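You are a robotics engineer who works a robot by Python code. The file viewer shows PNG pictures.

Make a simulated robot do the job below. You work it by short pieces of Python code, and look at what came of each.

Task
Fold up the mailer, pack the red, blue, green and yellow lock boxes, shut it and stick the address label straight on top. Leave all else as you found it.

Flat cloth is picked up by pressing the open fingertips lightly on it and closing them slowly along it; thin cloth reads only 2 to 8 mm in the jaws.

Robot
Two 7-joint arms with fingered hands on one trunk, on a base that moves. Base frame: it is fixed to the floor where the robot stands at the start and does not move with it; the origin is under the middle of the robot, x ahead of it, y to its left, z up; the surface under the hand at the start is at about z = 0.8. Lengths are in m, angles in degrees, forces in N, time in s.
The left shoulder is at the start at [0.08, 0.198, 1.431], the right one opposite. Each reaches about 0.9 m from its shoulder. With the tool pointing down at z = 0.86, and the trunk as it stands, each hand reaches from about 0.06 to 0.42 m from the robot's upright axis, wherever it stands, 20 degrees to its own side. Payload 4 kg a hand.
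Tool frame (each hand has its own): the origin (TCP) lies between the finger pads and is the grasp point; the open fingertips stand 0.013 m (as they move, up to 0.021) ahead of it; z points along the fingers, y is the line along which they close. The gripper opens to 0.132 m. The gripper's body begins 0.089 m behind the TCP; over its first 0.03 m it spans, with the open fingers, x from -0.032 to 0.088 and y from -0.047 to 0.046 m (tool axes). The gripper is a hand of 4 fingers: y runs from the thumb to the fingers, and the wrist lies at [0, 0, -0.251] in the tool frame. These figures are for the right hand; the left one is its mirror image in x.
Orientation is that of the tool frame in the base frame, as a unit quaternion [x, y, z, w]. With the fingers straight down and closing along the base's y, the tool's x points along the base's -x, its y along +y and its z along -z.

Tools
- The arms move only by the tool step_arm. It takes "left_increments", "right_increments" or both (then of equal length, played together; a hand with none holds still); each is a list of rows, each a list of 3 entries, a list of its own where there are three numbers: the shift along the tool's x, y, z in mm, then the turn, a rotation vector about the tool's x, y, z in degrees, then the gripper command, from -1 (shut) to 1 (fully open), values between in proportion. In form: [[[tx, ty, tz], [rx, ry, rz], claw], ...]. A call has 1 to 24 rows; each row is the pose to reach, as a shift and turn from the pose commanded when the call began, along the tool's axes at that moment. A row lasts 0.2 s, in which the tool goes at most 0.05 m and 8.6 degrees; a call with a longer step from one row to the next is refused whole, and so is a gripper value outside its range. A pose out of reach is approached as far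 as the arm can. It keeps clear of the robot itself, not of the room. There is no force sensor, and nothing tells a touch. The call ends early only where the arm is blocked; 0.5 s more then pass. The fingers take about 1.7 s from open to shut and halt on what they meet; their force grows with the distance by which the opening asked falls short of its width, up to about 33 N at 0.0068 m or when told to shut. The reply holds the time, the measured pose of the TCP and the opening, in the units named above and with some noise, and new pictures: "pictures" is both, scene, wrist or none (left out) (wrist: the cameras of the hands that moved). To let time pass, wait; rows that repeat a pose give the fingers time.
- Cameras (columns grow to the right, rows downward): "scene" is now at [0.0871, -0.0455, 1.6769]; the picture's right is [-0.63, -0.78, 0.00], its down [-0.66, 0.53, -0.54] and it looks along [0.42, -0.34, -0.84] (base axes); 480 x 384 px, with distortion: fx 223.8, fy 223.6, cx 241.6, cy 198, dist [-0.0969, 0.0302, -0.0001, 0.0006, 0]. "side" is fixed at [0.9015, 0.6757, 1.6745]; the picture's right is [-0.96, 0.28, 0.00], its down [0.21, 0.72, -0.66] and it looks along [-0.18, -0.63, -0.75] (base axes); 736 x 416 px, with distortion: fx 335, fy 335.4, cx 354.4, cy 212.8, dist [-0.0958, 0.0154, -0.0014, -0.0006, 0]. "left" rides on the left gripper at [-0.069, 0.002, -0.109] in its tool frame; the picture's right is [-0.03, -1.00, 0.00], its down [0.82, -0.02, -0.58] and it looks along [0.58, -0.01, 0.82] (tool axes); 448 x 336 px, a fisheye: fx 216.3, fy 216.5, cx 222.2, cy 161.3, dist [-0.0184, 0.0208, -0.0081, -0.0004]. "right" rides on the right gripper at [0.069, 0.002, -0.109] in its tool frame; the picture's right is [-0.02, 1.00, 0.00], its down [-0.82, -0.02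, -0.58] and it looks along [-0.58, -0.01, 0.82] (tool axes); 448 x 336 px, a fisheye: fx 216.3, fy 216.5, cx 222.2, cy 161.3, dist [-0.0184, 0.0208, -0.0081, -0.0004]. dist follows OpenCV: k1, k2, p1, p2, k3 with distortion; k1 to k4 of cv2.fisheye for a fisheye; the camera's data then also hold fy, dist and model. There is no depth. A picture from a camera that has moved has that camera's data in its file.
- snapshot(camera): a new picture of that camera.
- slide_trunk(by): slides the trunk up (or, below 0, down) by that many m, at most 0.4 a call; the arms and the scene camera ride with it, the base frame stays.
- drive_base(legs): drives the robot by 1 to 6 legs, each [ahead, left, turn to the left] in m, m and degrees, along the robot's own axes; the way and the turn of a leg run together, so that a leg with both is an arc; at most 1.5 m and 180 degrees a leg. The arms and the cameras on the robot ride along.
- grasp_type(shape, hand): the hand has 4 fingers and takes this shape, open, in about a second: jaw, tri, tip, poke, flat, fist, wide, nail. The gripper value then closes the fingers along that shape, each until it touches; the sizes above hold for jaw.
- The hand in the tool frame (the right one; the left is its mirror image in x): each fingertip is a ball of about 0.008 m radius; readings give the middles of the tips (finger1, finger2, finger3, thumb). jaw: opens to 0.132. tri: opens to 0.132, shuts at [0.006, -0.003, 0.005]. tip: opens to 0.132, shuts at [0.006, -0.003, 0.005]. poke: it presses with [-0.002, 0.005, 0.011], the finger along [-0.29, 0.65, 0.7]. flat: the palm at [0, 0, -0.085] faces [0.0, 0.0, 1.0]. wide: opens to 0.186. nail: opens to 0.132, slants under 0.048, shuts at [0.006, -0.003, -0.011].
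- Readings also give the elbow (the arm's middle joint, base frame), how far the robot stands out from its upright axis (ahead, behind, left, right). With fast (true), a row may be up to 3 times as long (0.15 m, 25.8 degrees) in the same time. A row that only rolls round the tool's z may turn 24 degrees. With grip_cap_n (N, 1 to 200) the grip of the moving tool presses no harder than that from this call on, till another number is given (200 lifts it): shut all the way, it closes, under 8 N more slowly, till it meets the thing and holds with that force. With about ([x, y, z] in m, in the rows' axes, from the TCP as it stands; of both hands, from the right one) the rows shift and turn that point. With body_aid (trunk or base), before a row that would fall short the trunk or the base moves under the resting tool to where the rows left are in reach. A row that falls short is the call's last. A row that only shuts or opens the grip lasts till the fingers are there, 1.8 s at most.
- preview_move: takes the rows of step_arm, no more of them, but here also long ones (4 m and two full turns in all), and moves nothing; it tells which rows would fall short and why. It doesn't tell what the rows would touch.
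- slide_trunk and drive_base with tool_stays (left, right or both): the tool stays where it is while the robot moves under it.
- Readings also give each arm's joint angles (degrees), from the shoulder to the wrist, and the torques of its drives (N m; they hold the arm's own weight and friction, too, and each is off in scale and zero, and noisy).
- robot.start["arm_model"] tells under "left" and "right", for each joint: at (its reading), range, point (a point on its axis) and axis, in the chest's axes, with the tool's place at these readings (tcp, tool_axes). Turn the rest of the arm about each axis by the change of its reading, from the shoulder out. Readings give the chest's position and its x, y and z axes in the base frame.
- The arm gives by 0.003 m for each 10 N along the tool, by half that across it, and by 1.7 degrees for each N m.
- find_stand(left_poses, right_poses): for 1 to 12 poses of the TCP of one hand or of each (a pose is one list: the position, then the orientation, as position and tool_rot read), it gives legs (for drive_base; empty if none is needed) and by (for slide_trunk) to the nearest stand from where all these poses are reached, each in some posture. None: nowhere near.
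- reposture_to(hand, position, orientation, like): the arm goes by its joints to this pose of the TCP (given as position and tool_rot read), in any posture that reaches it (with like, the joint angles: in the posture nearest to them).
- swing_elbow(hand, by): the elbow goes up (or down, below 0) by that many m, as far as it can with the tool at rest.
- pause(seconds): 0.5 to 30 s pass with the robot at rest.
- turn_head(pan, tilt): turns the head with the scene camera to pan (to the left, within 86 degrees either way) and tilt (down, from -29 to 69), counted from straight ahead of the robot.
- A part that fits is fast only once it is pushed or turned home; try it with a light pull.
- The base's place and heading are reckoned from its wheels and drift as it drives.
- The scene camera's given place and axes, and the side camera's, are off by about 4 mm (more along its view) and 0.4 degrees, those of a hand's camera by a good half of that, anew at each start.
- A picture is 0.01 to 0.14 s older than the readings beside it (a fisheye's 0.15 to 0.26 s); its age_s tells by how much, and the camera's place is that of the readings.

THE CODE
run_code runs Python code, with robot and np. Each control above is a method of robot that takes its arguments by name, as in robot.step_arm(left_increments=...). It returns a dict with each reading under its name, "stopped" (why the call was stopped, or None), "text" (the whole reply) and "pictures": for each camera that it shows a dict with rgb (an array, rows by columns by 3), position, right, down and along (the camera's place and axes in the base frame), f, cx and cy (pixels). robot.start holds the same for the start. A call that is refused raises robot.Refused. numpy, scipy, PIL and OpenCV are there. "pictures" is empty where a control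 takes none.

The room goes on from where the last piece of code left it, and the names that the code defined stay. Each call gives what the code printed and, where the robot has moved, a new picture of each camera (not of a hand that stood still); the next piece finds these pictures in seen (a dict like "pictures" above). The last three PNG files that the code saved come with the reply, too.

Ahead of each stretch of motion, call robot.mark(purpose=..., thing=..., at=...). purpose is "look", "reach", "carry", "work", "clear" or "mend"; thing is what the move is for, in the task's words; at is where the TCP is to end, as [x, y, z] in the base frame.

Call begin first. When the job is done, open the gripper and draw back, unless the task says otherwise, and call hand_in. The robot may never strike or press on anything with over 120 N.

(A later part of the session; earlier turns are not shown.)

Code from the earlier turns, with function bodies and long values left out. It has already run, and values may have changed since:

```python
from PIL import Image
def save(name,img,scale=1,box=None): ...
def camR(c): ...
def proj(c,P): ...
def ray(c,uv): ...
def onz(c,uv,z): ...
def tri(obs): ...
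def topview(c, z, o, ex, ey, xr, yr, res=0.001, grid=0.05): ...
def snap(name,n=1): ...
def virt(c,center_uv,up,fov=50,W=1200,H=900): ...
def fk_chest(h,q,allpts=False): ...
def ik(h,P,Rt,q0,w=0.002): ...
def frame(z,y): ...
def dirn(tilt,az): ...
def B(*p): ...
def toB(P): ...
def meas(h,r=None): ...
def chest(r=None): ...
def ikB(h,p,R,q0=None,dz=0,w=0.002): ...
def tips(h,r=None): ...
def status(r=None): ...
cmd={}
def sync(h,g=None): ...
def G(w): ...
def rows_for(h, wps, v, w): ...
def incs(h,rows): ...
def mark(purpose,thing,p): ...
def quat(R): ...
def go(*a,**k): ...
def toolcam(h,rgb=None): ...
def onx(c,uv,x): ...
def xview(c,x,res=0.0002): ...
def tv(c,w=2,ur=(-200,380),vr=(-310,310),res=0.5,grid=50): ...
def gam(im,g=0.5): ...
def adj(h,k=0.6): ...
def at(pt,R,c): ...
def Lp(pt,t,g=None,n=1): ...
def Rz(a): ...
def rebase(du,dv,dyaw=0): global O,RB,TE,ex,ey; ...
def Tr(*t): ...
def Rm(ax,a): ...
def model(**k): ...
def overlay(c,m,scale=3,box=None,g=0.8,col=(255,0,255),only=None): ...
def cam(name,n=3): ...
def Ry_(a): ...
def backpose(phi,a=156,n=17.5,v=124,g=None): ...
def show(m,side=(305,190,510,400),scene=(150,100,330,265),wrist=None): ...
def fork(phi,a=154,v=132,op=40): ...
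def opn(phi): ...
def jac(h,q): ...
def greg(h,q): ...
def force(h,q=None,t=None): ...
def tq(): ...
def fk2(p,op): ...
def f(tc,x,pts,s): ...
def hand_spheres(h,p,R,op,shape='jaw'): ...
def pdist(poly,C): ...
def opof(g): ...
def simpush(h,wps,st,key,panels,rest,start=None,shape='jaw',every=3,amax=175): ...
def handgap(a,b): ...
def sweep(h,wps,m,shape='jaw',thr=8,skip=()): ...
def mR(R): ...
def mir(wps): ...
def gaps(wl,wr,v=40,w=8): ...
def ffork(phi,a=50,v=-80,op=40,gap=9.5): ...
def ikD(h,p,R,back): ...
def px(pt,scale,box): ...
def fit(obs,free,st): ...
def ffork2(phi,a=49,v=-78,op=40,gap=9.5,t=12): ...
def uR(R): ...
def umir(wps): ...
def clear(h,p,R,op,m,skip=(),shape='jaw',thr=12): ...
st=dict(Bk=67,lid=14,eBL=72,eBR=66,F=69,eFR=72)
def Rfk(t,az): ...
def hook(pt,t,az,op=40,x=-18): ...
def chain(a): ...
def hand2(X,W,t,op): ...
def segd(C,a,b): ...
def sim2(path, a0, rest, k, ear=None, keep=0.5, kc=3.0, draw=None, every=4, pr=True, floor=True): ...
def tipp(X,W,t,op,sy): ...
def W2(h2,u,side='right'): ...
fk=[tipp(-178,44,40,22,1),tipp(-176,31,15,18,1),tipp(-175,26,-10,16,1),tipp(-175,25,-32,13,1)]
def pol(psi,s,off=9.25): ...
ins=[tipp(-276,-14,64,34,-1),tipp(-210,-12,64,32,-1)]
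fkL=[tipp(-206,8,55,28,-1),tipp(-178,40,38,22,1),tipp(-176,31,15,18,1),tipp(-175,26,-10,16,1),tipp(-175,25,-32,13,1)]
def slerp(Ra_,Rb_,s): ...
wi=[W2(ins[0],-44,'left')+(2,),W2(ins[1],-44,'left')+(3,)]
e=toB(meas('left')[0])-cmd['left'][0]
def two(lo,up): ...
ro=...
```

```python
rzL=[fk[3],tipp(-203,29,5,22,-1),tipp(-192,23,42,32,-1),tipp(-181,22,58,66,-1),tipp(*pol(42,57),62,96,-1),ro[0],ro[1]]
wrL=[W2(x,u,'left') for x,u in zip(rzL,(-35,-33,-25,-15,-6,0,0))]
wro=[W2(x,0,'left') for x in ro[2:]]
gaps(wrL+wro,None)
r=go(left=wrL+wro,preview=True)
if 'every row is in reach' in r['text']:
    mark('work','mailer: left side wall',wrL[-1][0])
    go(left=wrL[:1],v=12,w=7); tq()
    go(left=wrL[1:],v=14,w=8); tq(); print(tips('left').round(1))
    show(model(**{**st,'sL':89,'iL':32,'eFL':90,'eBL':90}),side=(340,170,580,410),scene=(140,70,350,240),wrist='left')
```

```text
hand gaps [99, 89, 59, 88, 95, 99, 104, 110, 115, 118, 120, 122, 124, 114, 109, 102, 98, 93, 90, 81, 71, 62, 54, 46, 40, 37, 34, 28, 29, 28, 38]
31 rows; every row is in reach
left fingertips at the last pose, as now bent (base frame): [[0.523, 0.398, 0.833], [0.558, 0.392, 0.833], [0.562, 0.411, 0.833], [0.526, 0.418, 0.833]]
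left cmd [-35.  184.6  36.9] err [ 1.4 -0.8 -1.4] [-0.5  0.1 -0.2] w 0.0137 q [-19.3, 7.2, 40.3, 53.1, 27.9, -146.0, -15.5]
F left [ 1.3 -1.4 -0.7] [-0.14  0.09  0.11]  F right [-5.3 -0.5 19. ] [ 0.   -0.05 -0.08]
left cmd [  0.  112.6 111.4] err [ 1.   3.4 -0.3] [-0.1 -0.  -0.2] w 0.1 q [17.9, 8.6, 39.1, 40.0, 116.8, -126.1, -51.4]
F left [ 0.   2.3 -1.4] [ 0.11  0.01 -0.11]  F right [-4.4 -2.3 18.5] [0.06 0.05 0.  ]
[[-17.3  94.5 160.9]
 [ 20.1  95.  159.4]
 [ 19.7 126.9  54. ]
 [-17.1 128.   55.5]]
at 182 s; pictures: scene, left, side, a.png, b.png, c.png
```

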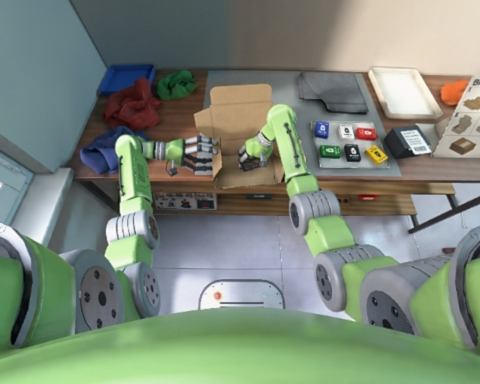

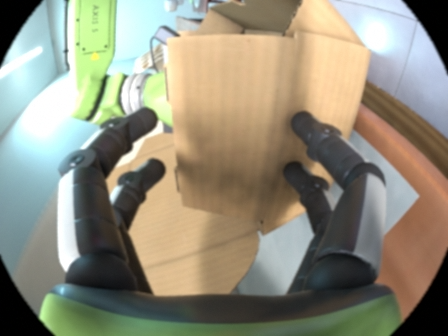

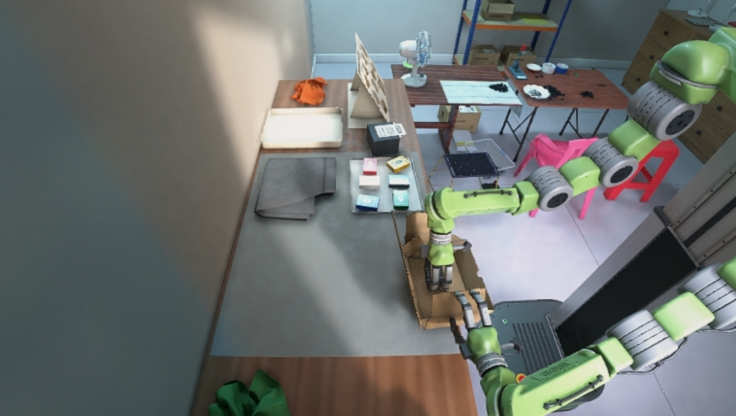

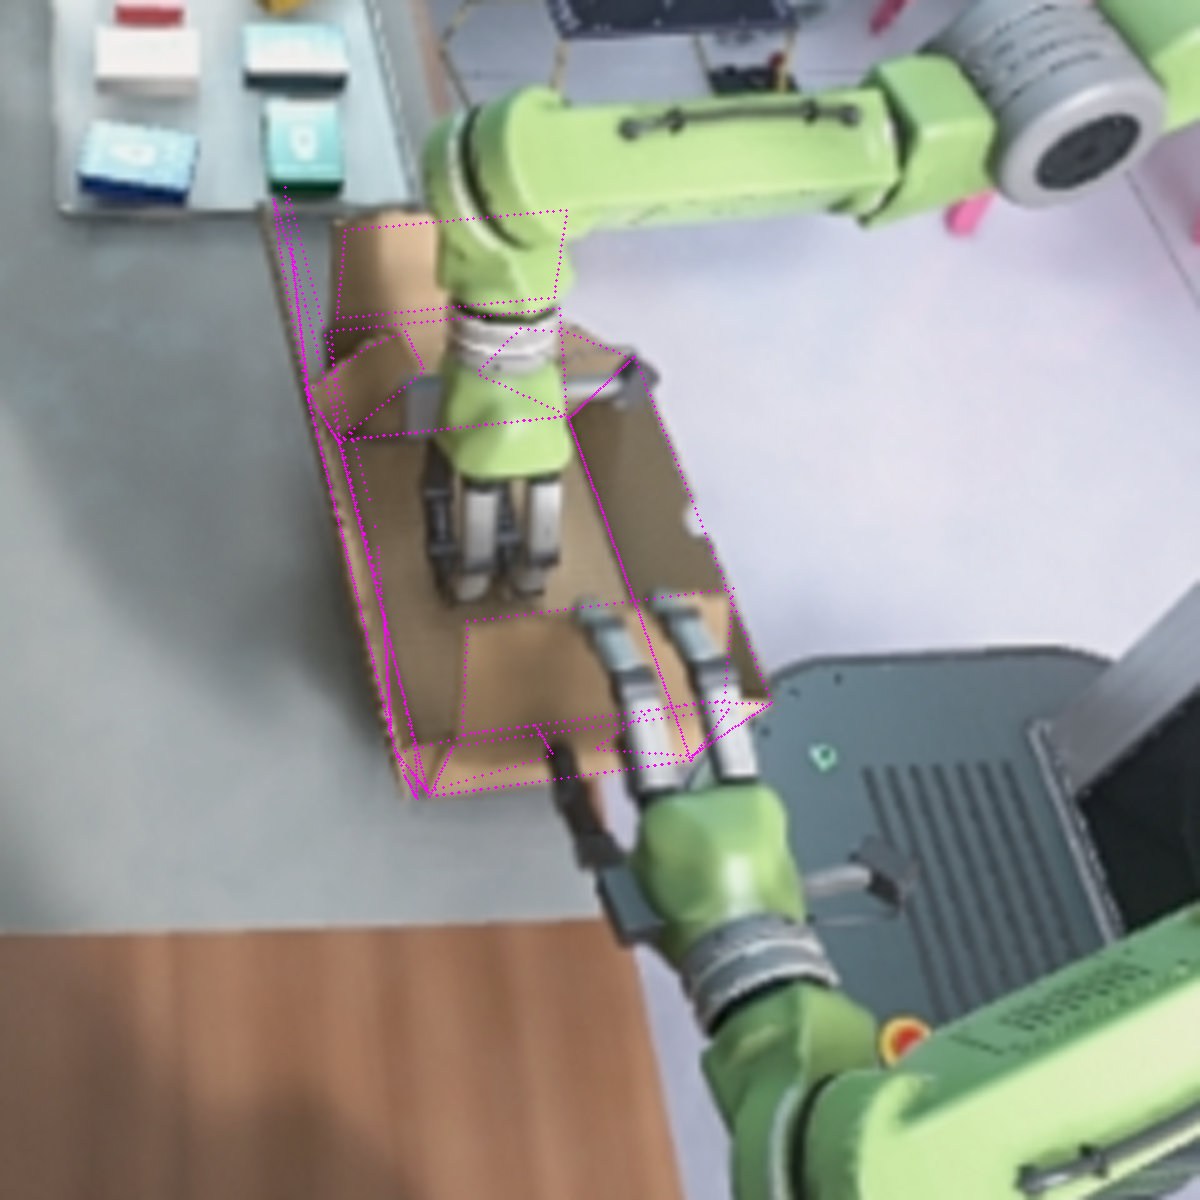

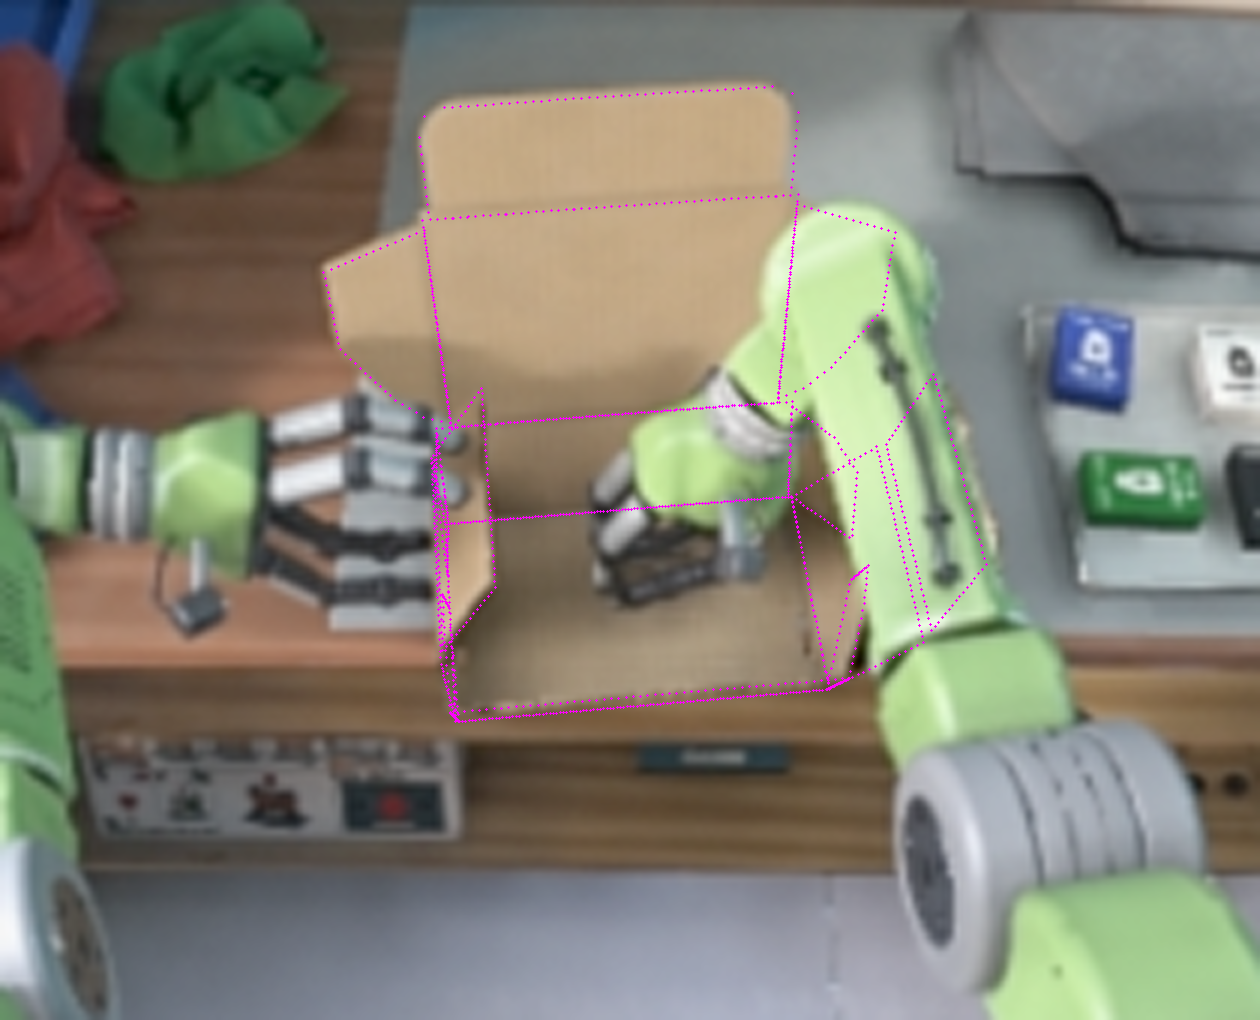

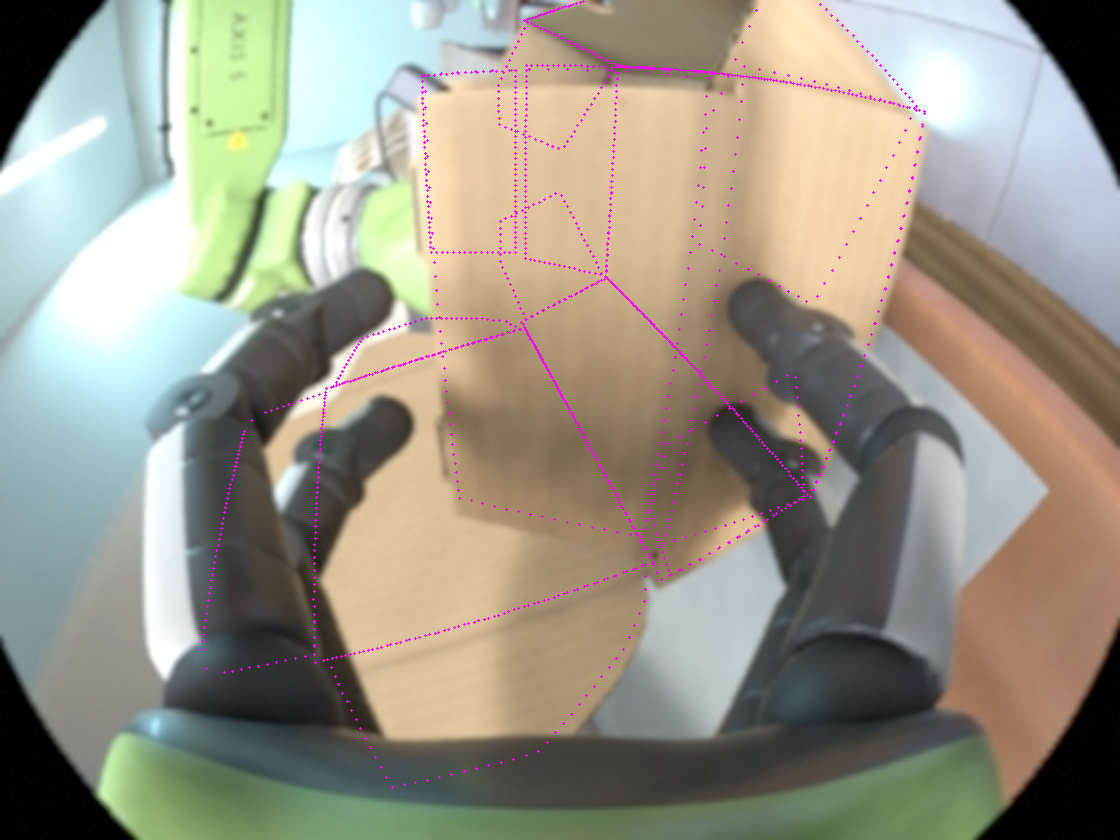

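```python
mark('work','mailer: left inner wall',wro[1][0])
go(left=[wro[0]+(5,),wro[1]+(5,)],v=8,w=6); tq(); print(tips('left').round(1))
show(model(**{**st,'sL':89,'iL':60,'eFL':90,'eBL':90}),side=(340,170,580,410),scene=(140,70,350,240),wrist='left')
```

```text
left cmd [  0.  105.9  81.6] err [1.9 1.1 0.5] [-0.3 -0.3  0.1] w 0.0598 q [11.7, 5.1, 41.5, 52.1, 95.5, -124.3, -43.6]
F left [0.1 0.3 0.7] [-0.08 -0.11 -0.02]  F right [-4.  -1.5 18.4] [ 0.01 -0.04 -0.06]
[[-16.2  76.2 111.7]
 [ 20.5  79.  110.2]
 [ 19.7 125.9  50.6]
 [-15.9 126.4  49.7]]
at 185 s; pictures: scene, left, side, a.png, b.png, c.png
```

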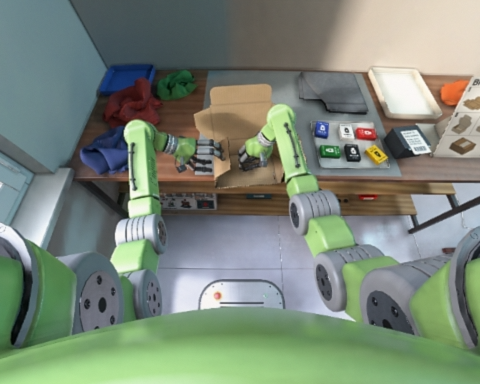

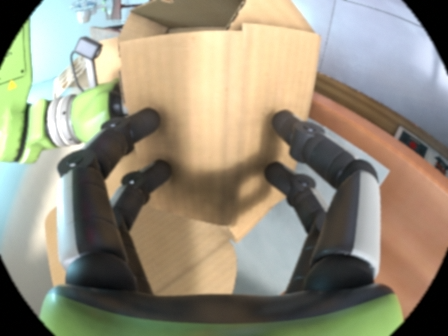

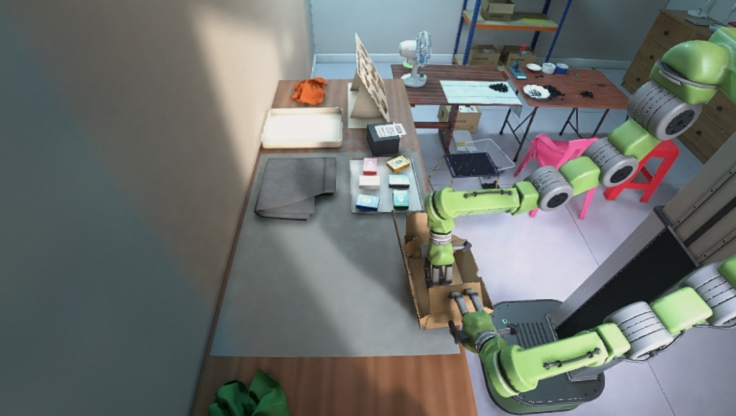

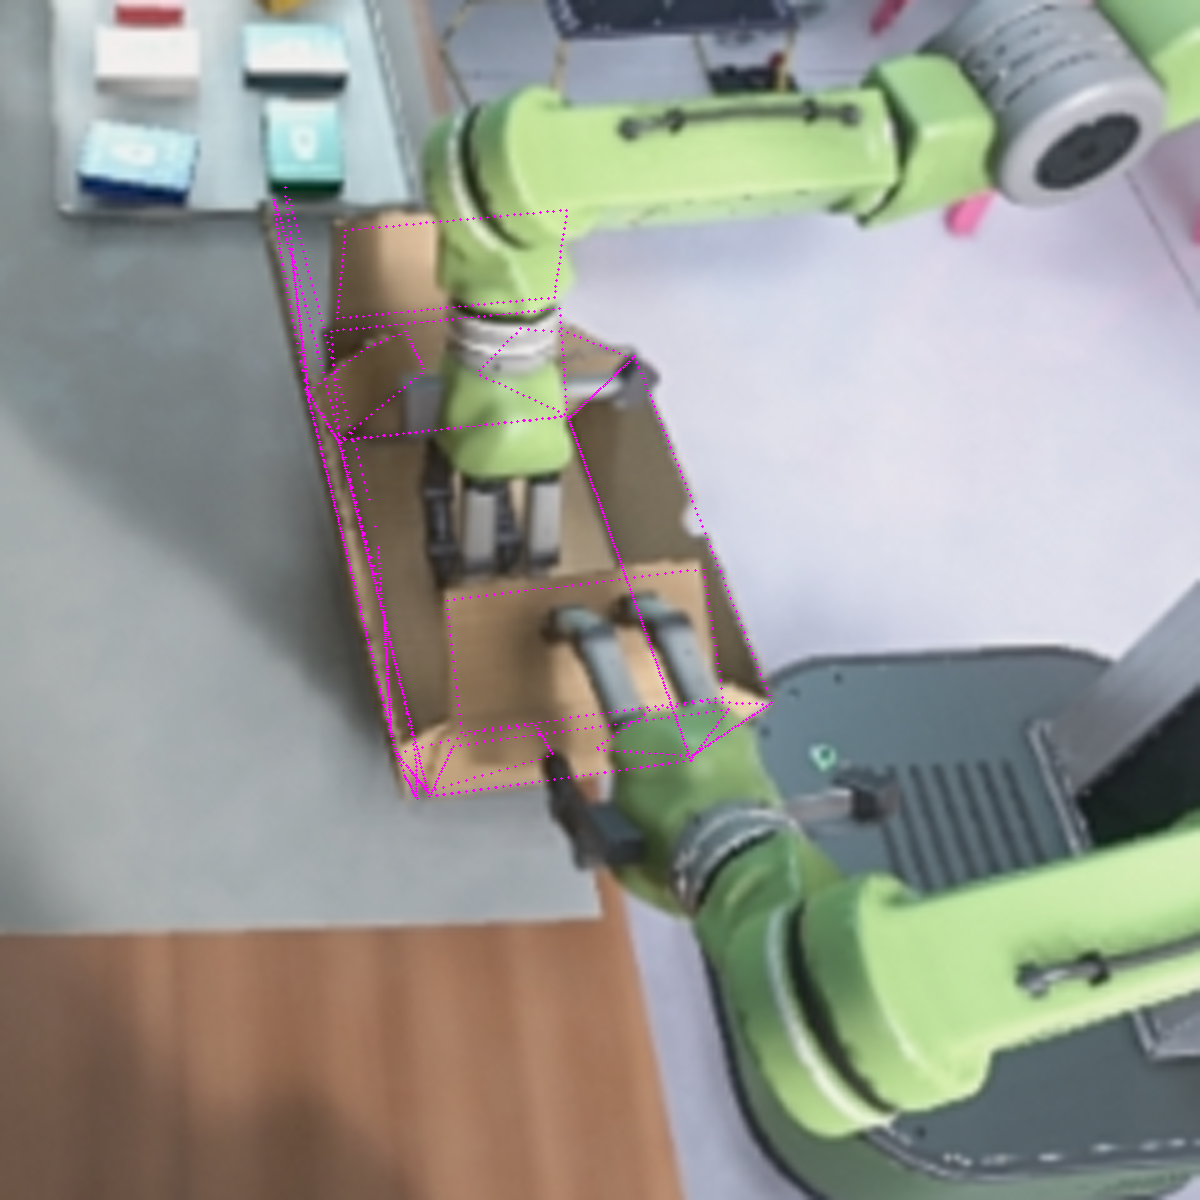

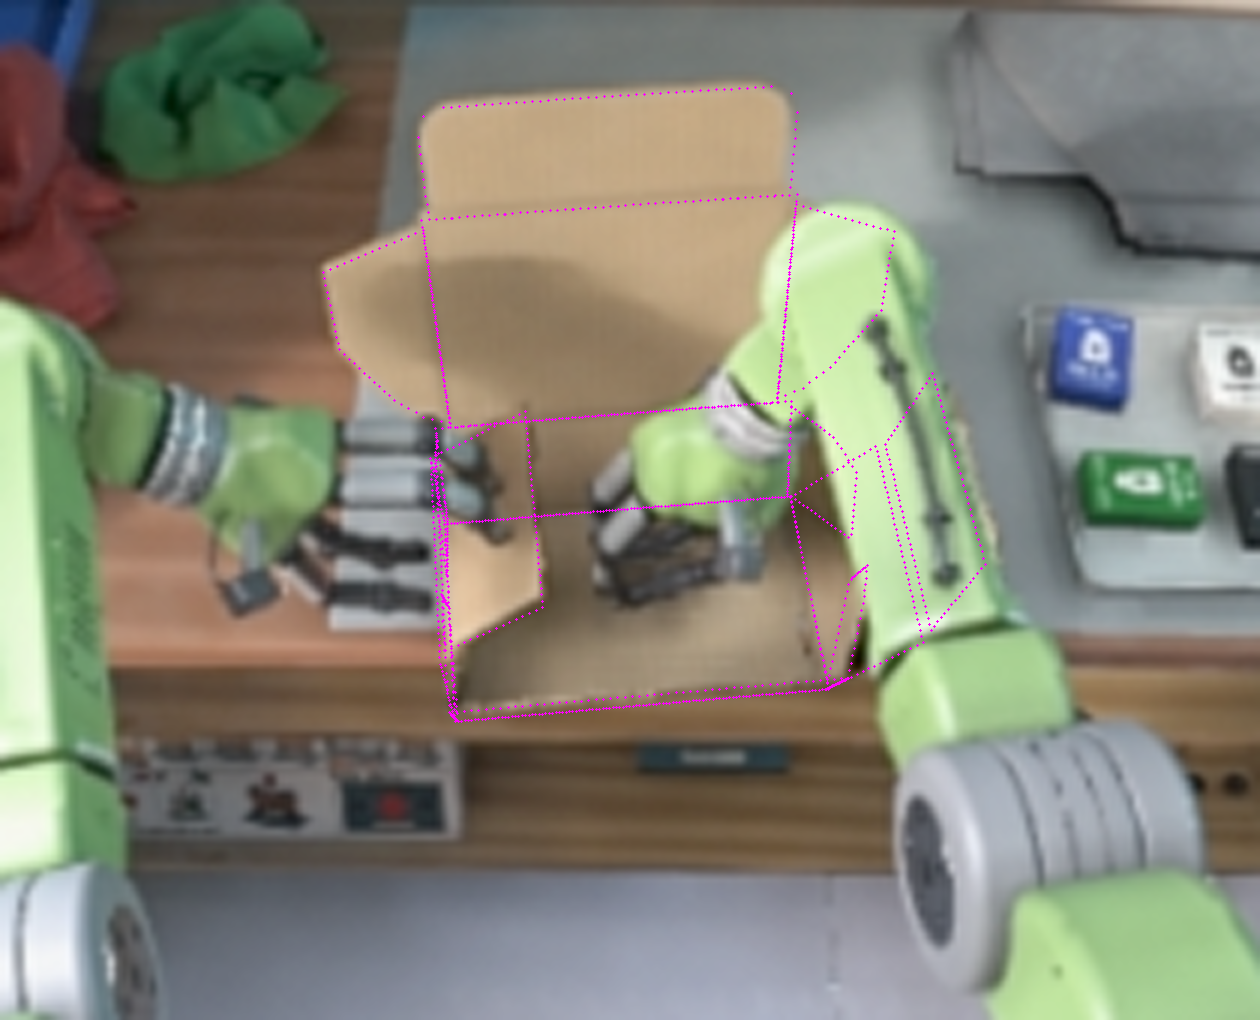

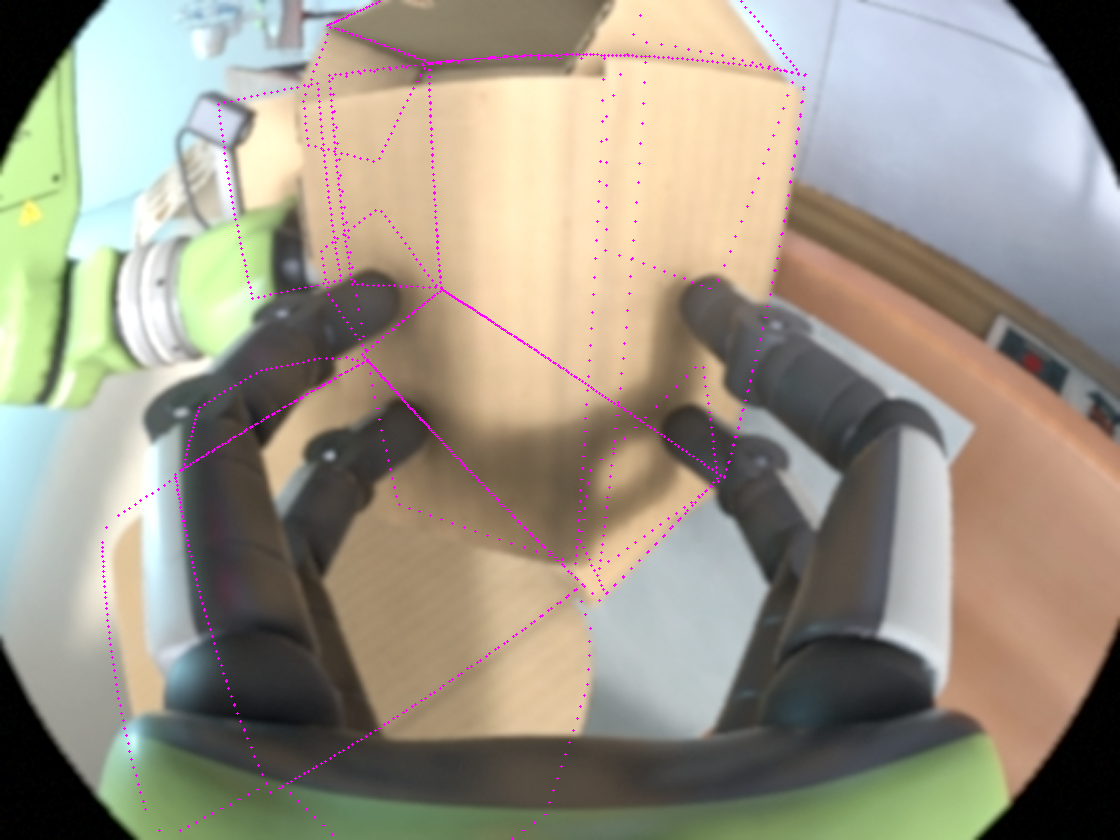

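```python
x=two((-125,40),(-75,94)); print(np.round(x,1))
w_=W2(x,0,'left'); mark('work','mailer: left inner wall',w_[0])
go(left=[w_+(5,)],v=8,w=6); tq(); print(tips('left').round(1))
show(model(**{**st,'sL':96,'iL':66,'eFL':100,'eBL':100}),side=(370,250,530,370),scene=(170,110,290,210),wrist='left')
```

```text
[-103.7   70.4   47.2   57.6]
left cmd [  0.  103.7  70.4] err [ 1.7 -1.1  1.7] [-0.6 -0.   0.1] w 0.0589 q [10.1, 5.1, 41.4, 52.8, 91.4, -123.4, -43.1]
F left [-0.8 -0.   5.5] [-0.07 -0.06  0.01]  F right [-2.7 -1.2 17.4] [ 0.02 -0.02 -0.06]
[[-16.4  72.8  97.6]
 [ 19.7  72.4  96.1]
 [ 19.2 123.4  41.7]
 [-16.4 124.   41. ]]
at 186 s; pictures: scene, left, side, a.png, b.png, c.png
```

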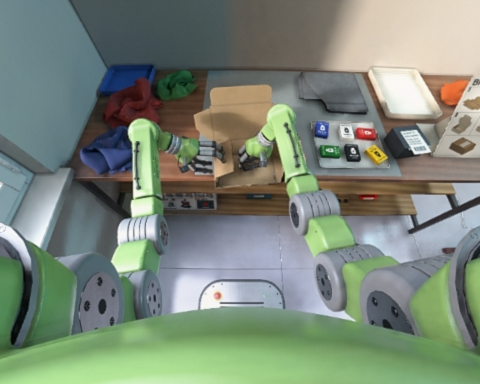

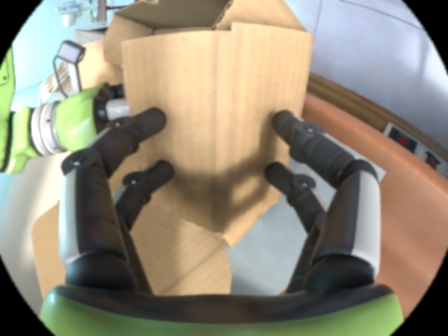

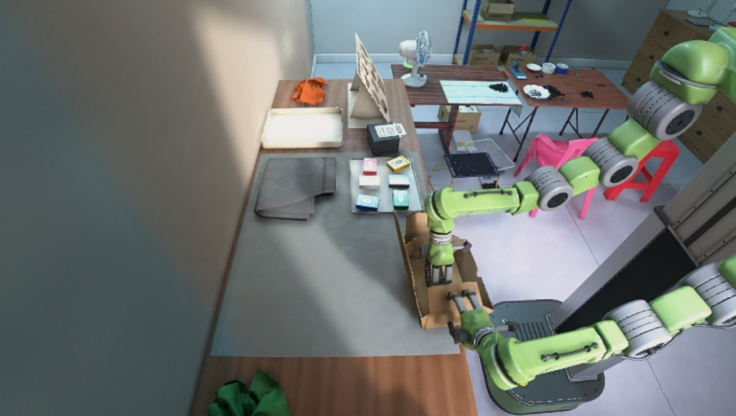

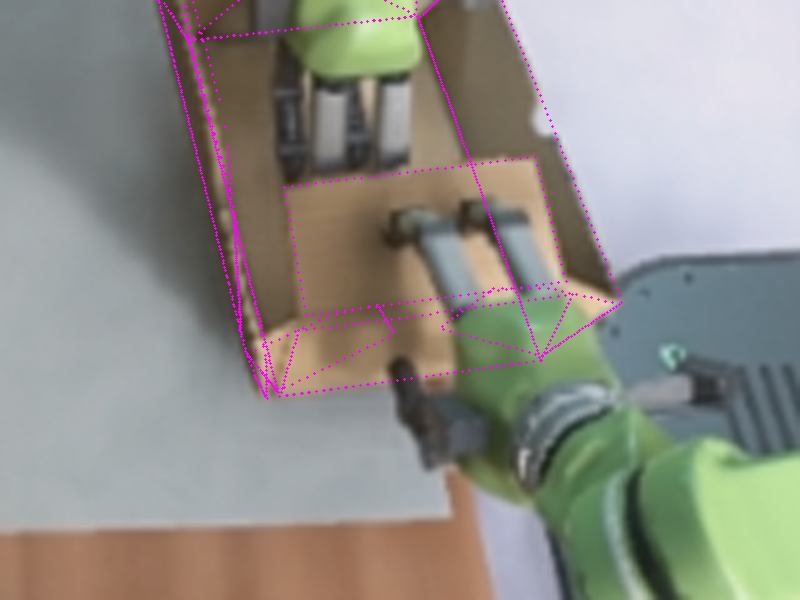

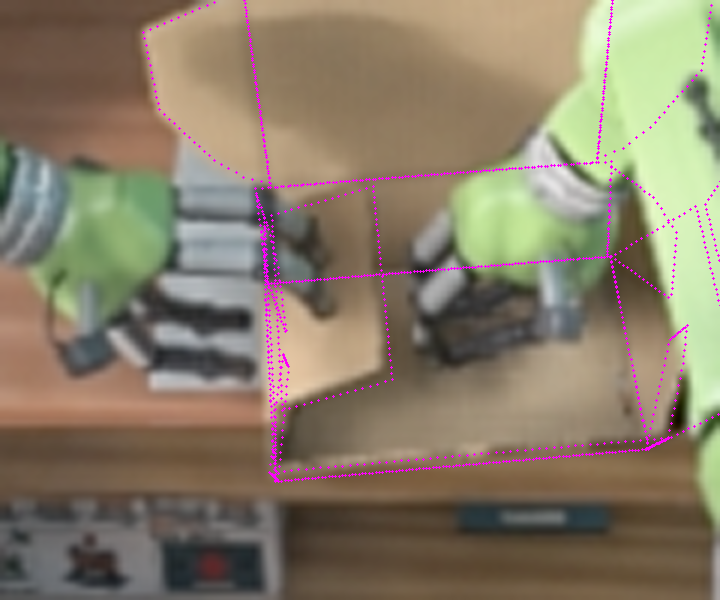

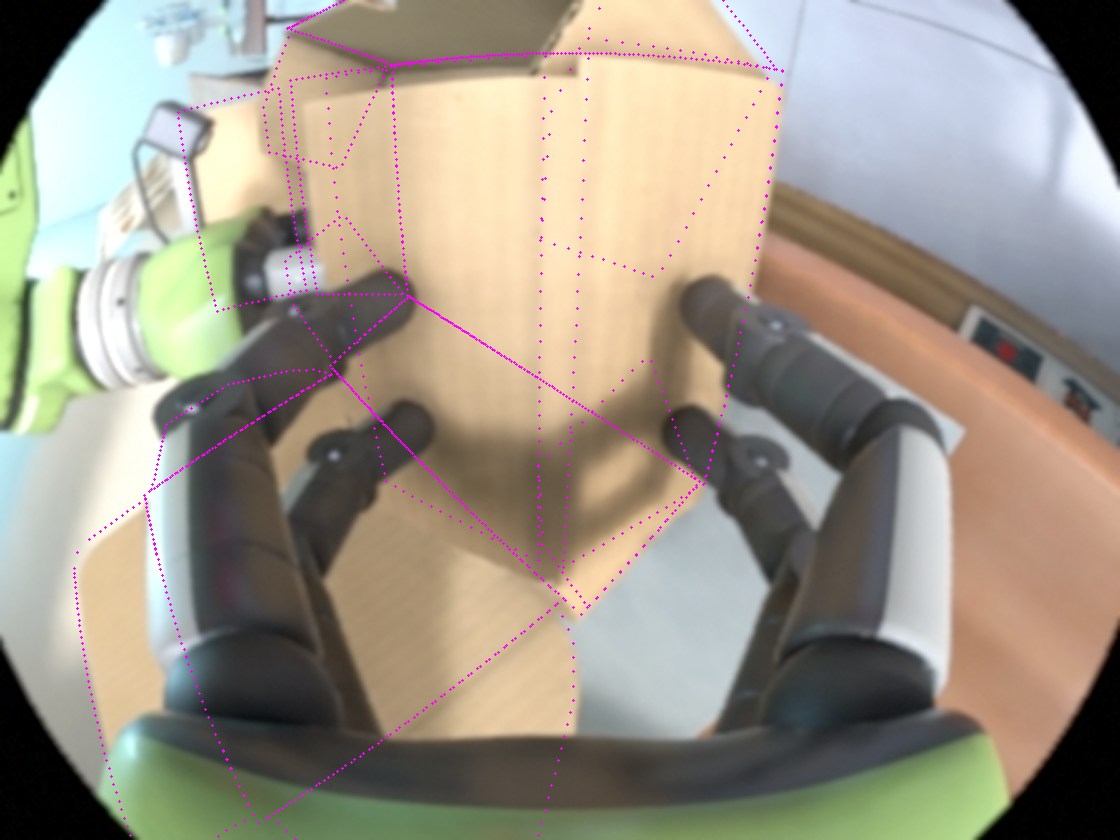

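```python
c=cam('right',5)
m=model(**{**st,'sL':97,'iL':59,'eFL':105,'eBL':105})
Image.fromarray(overlay(c,m,5,(260,0,448,260),g=0.6)).save('a.png')
uv=proj(c,B((0,105,50)))[0]
Image.fromarray(gam(virt(c,uv,np.array([0,0,1.]),fov=85),0.6)).save('b.png')
c2=cam('side',5); Image.fromarray(overlay(c2,{},9,(400,265,510,345))).save('c.png')
```

```text
at 186 s; pictures: a.png, b.png, c.png
```

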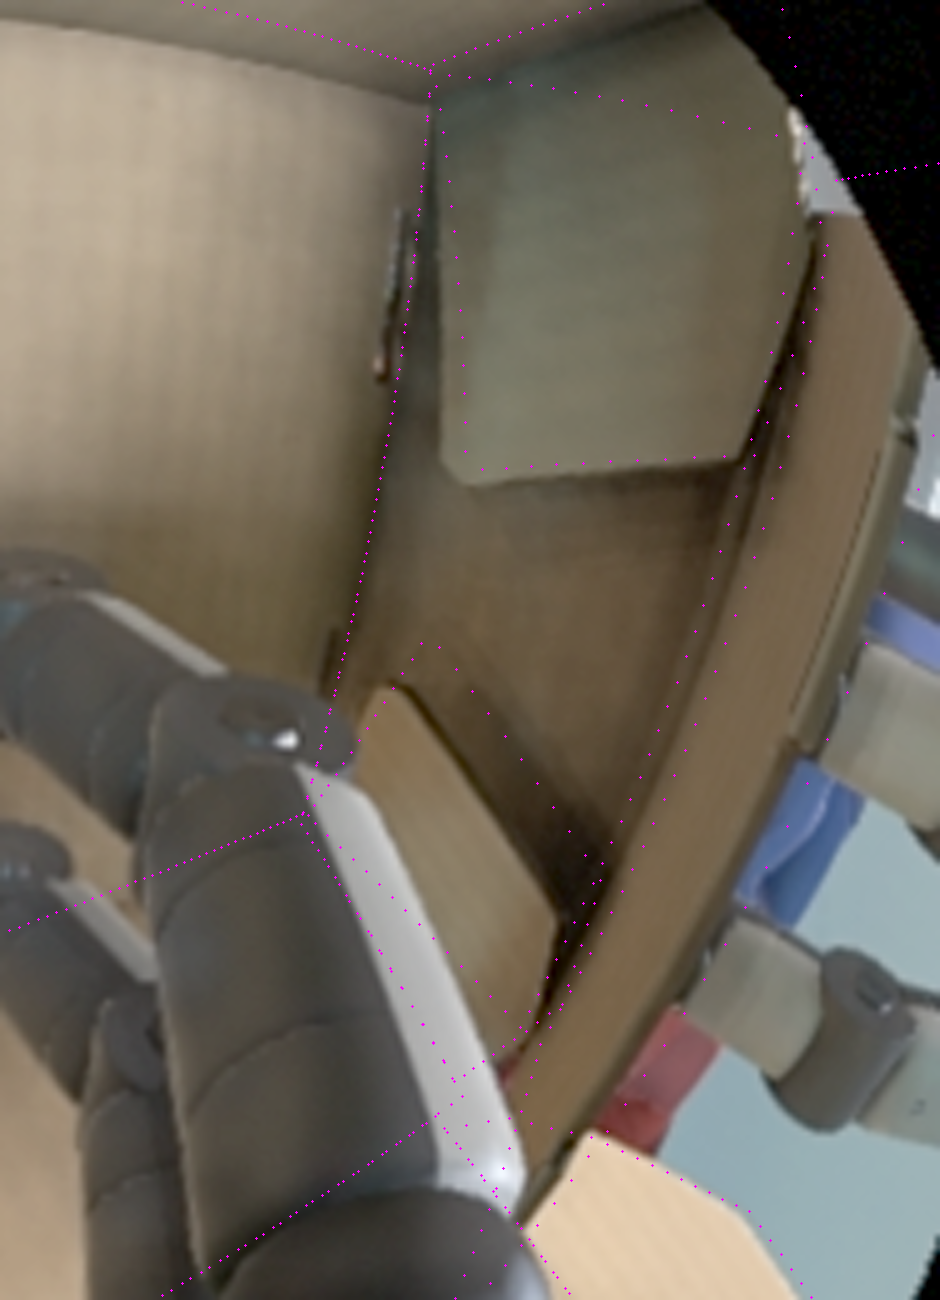

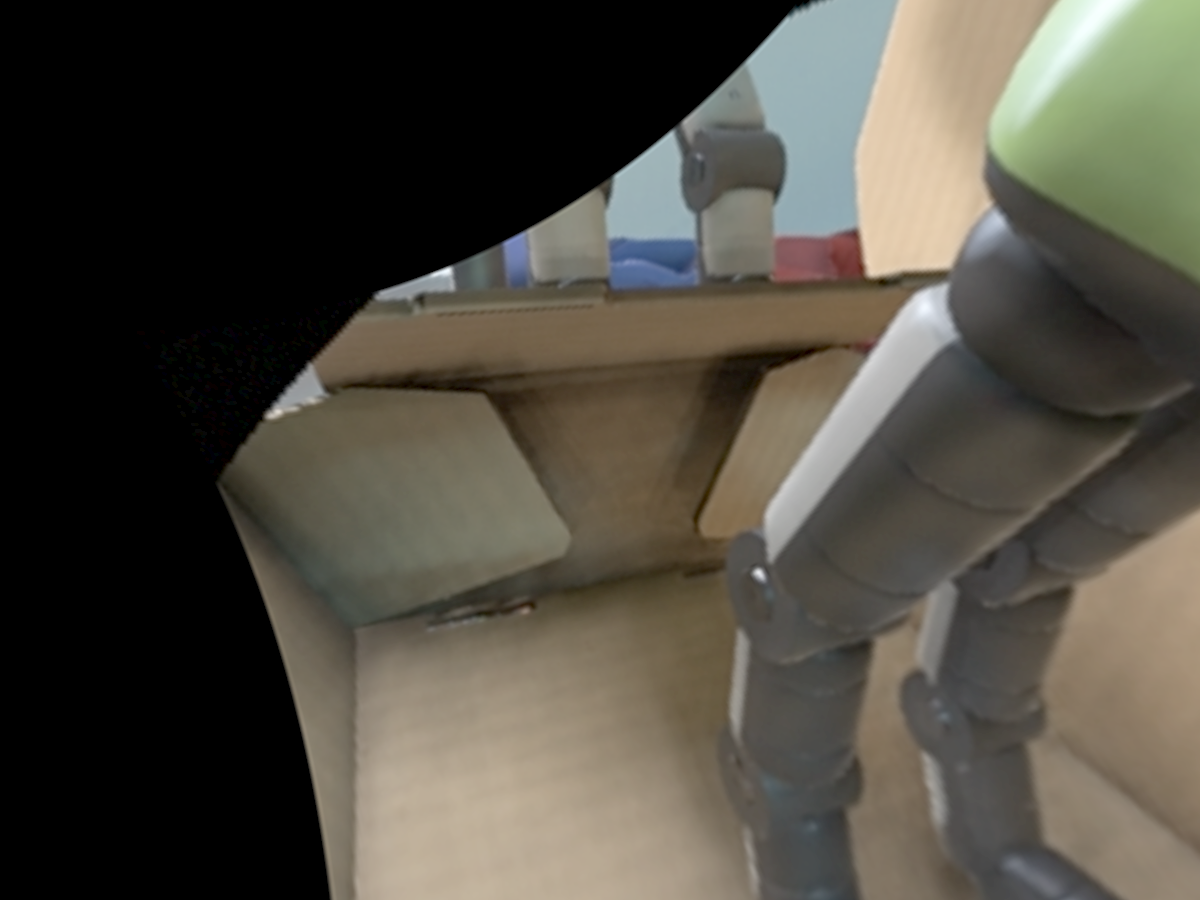

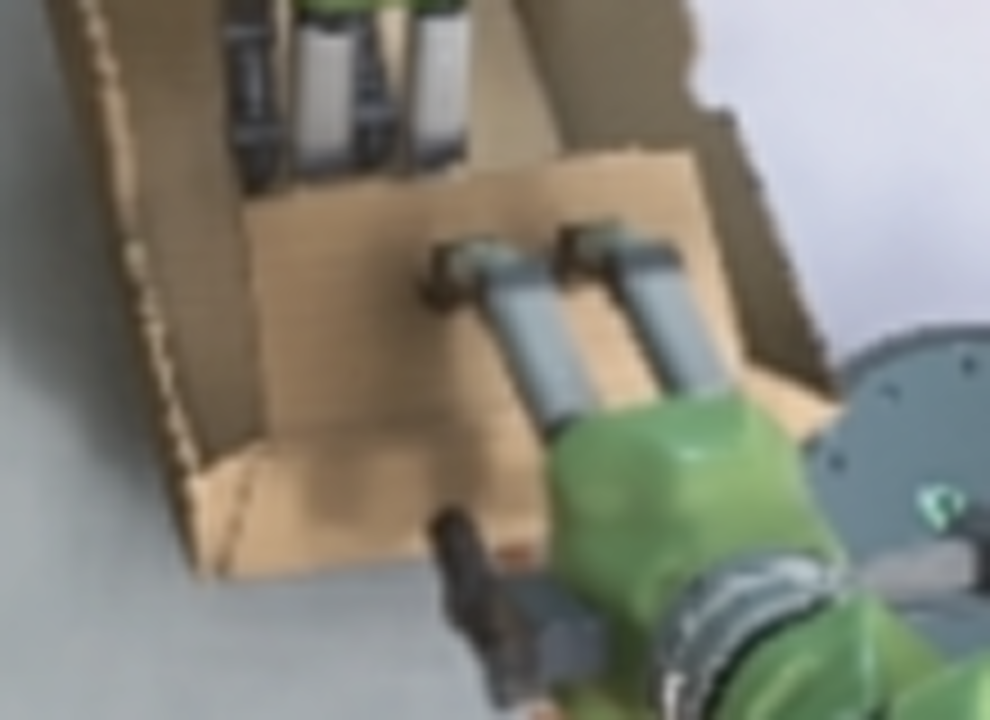

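```python
x=two((-125,38),(-75,84)); print(np.round(x,1))
w_=W2(x,0,'left'); mark('work','mailer: left inner wall',w_[0])
go(left=[w_+(5,)],v=8,w=6); tq(); print(tips('left').round(1))
def look(mm,hand='right',pt=(0,105,50)):
    c=cam(hand,4); m=model(**{**st,**mm})
    Image.fromarray(overlay(c,m,4,(260,0,448,260) if hand=='right' else (0,0,188,260),g=0.6)).save('a.png')
    Image.fromarray(gam(virt(c,proj(c,B(pt))[0],np.array([0,0,1.]),fov=85,W=1000,H=750),0.6)).save('b.png')
    Image.fromarray(overlay(cam('side',4),m,6,(380,195,530,345))).save('c.png')
look(dict(sL=95,iL=76,eFL=103,eBL=103,F=74,Bk=74))
```

```text
[-103.4   64.7   42.6   51.9]
left cmd [  0.  103.4  64.7] err [1.8 3.6 1.2] [-0.7 -0.1 -0.1] w 0.0544 q [8.5, 4.7, 42.0, 53.9, 86.9, -123.6, -41.8]
F left [0.9 3.3 4. ] [-0.37 -0.01  0.01]  F right [-3.2 -2.2 17.9] [ 0.03 -0.06 -0.04]
[[-16.1  75.5  86.9]
 [ 19.   75.2  88.1]
 [ 20.3 128.4  39.5]
 [-16.1 128.5  39. ]]
at 188 s; pictures: scene, left, side, a.png, b.png, c.png
```

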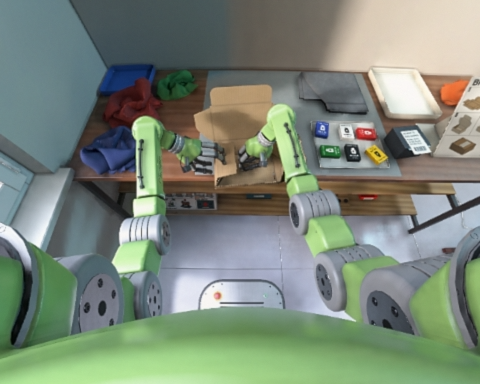

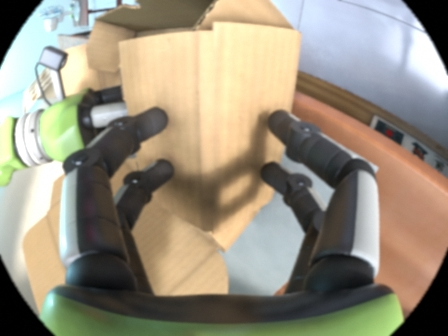

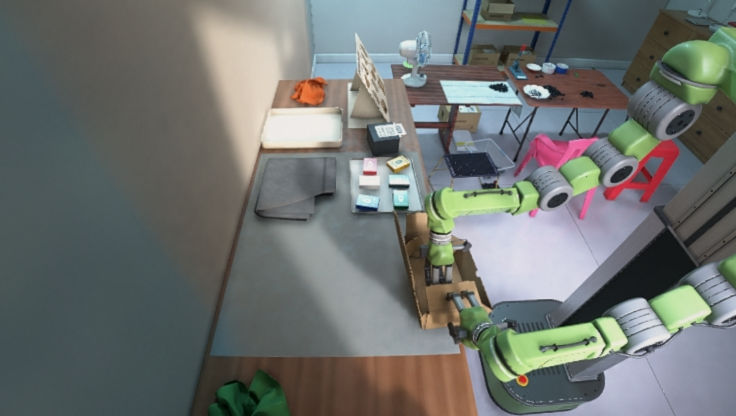

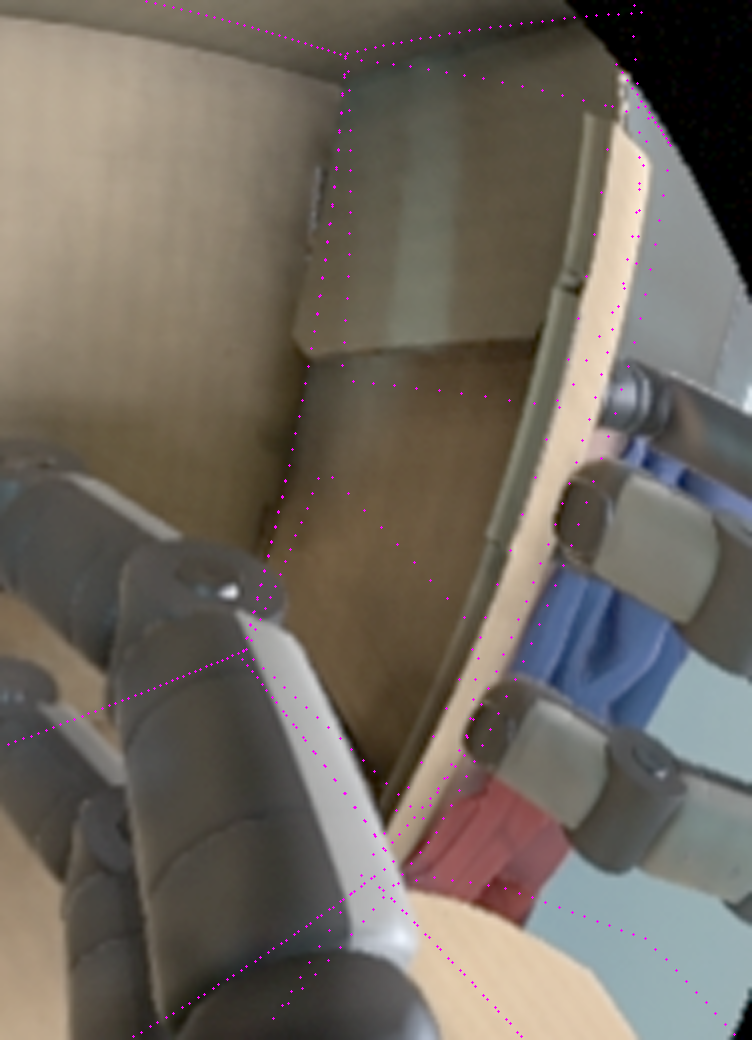

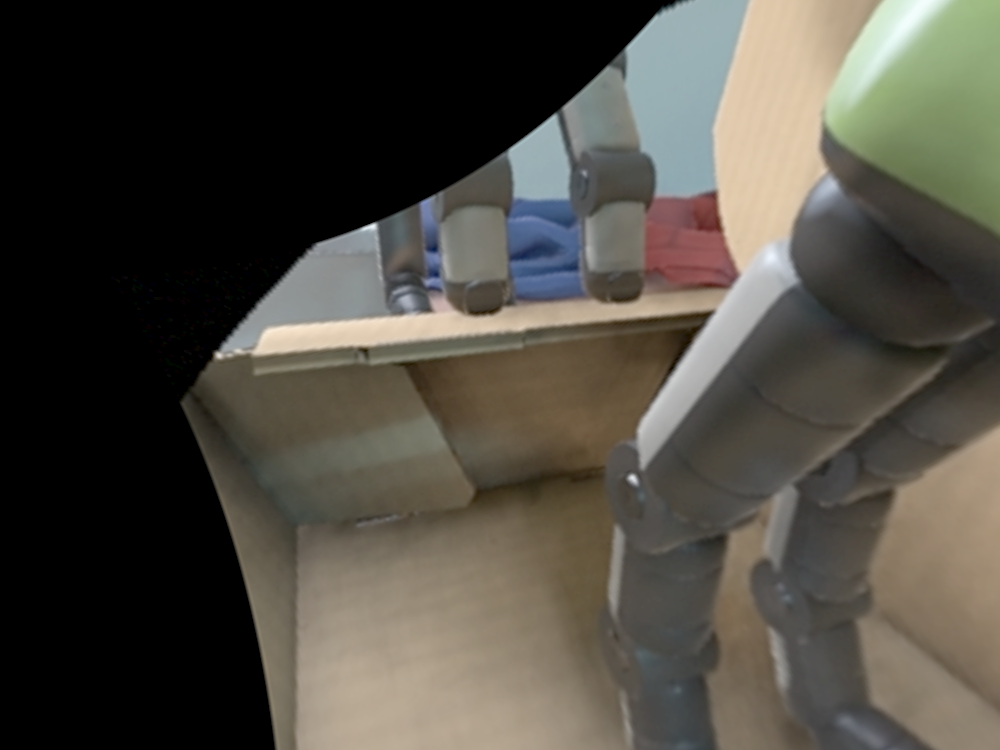

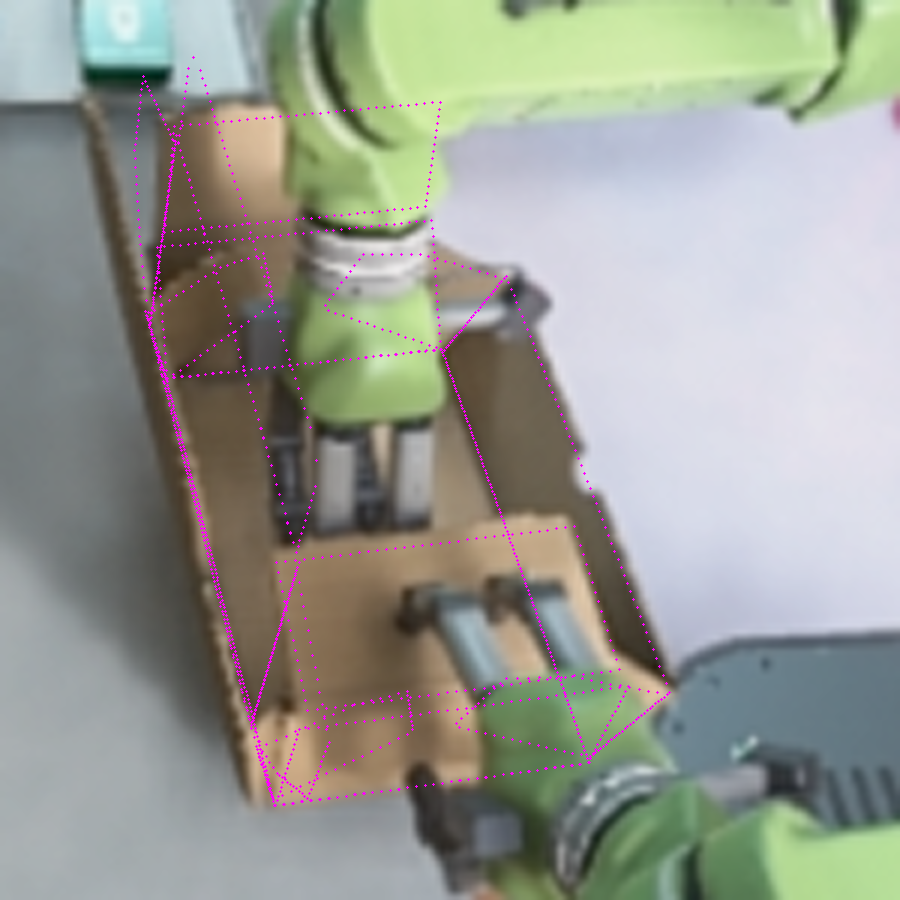

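```python
cR=cam('right',5); cL=cam('left',5); cS=cam('side',5); cH=cam('scene',5)
f4=lambda x,y:np.array([(x+.5)/4-.5+260,(y+.5)/4-.5])
obs=[(cR,'iL',2,f4(600,115)),(cR,'iL',3,f4(648,163)),(cR,'eFL',1,f4(295,340)),(cR,'eFL',2,f4(312,358))]
m0=model(**{**st,'sL':100,'iL':72,'eFL':118,'F':73,'u':2})
for n in ('iL','eFL'): print(n,m0[n].round(0),[( (proj(cR,B(p))[0]-[260,0])*4).round(0) for p in m0[n]])
Image.fromarray(overlay(cH,{},10,(200,125,270,195))).save('a.png')
Image.fromarray(overlay(cS,{},10,(400,265,510,345))).save('b.png')
Image.fromarray(overlay(cL,m0,2.5)).save('c.png')
```

```text
iL [[ 72.  98.  75.]
 [ 71.  32.  84.]
 [-67.  32.  84.]
 [-68.  98.  75.]] [array([412., 845.]), array([ 233., 1031.]), array([570.,  61.]), array([652., 147.])]
eFL [[-73. 114.   3.]
 [-17.  82.  21.]
 [-15.  81.  24.]
 [-28.  81.  66.]
 [-53.  92.  72.]
 [-92. 114.  64.]] [array([345.,  60.]), array([292., 345.]), array([302., 361.]), array([524., 378.]), array([617., 235.]), array([627.,  16.])]
at 188 s; pictures: a.png, b.png, c.png
```

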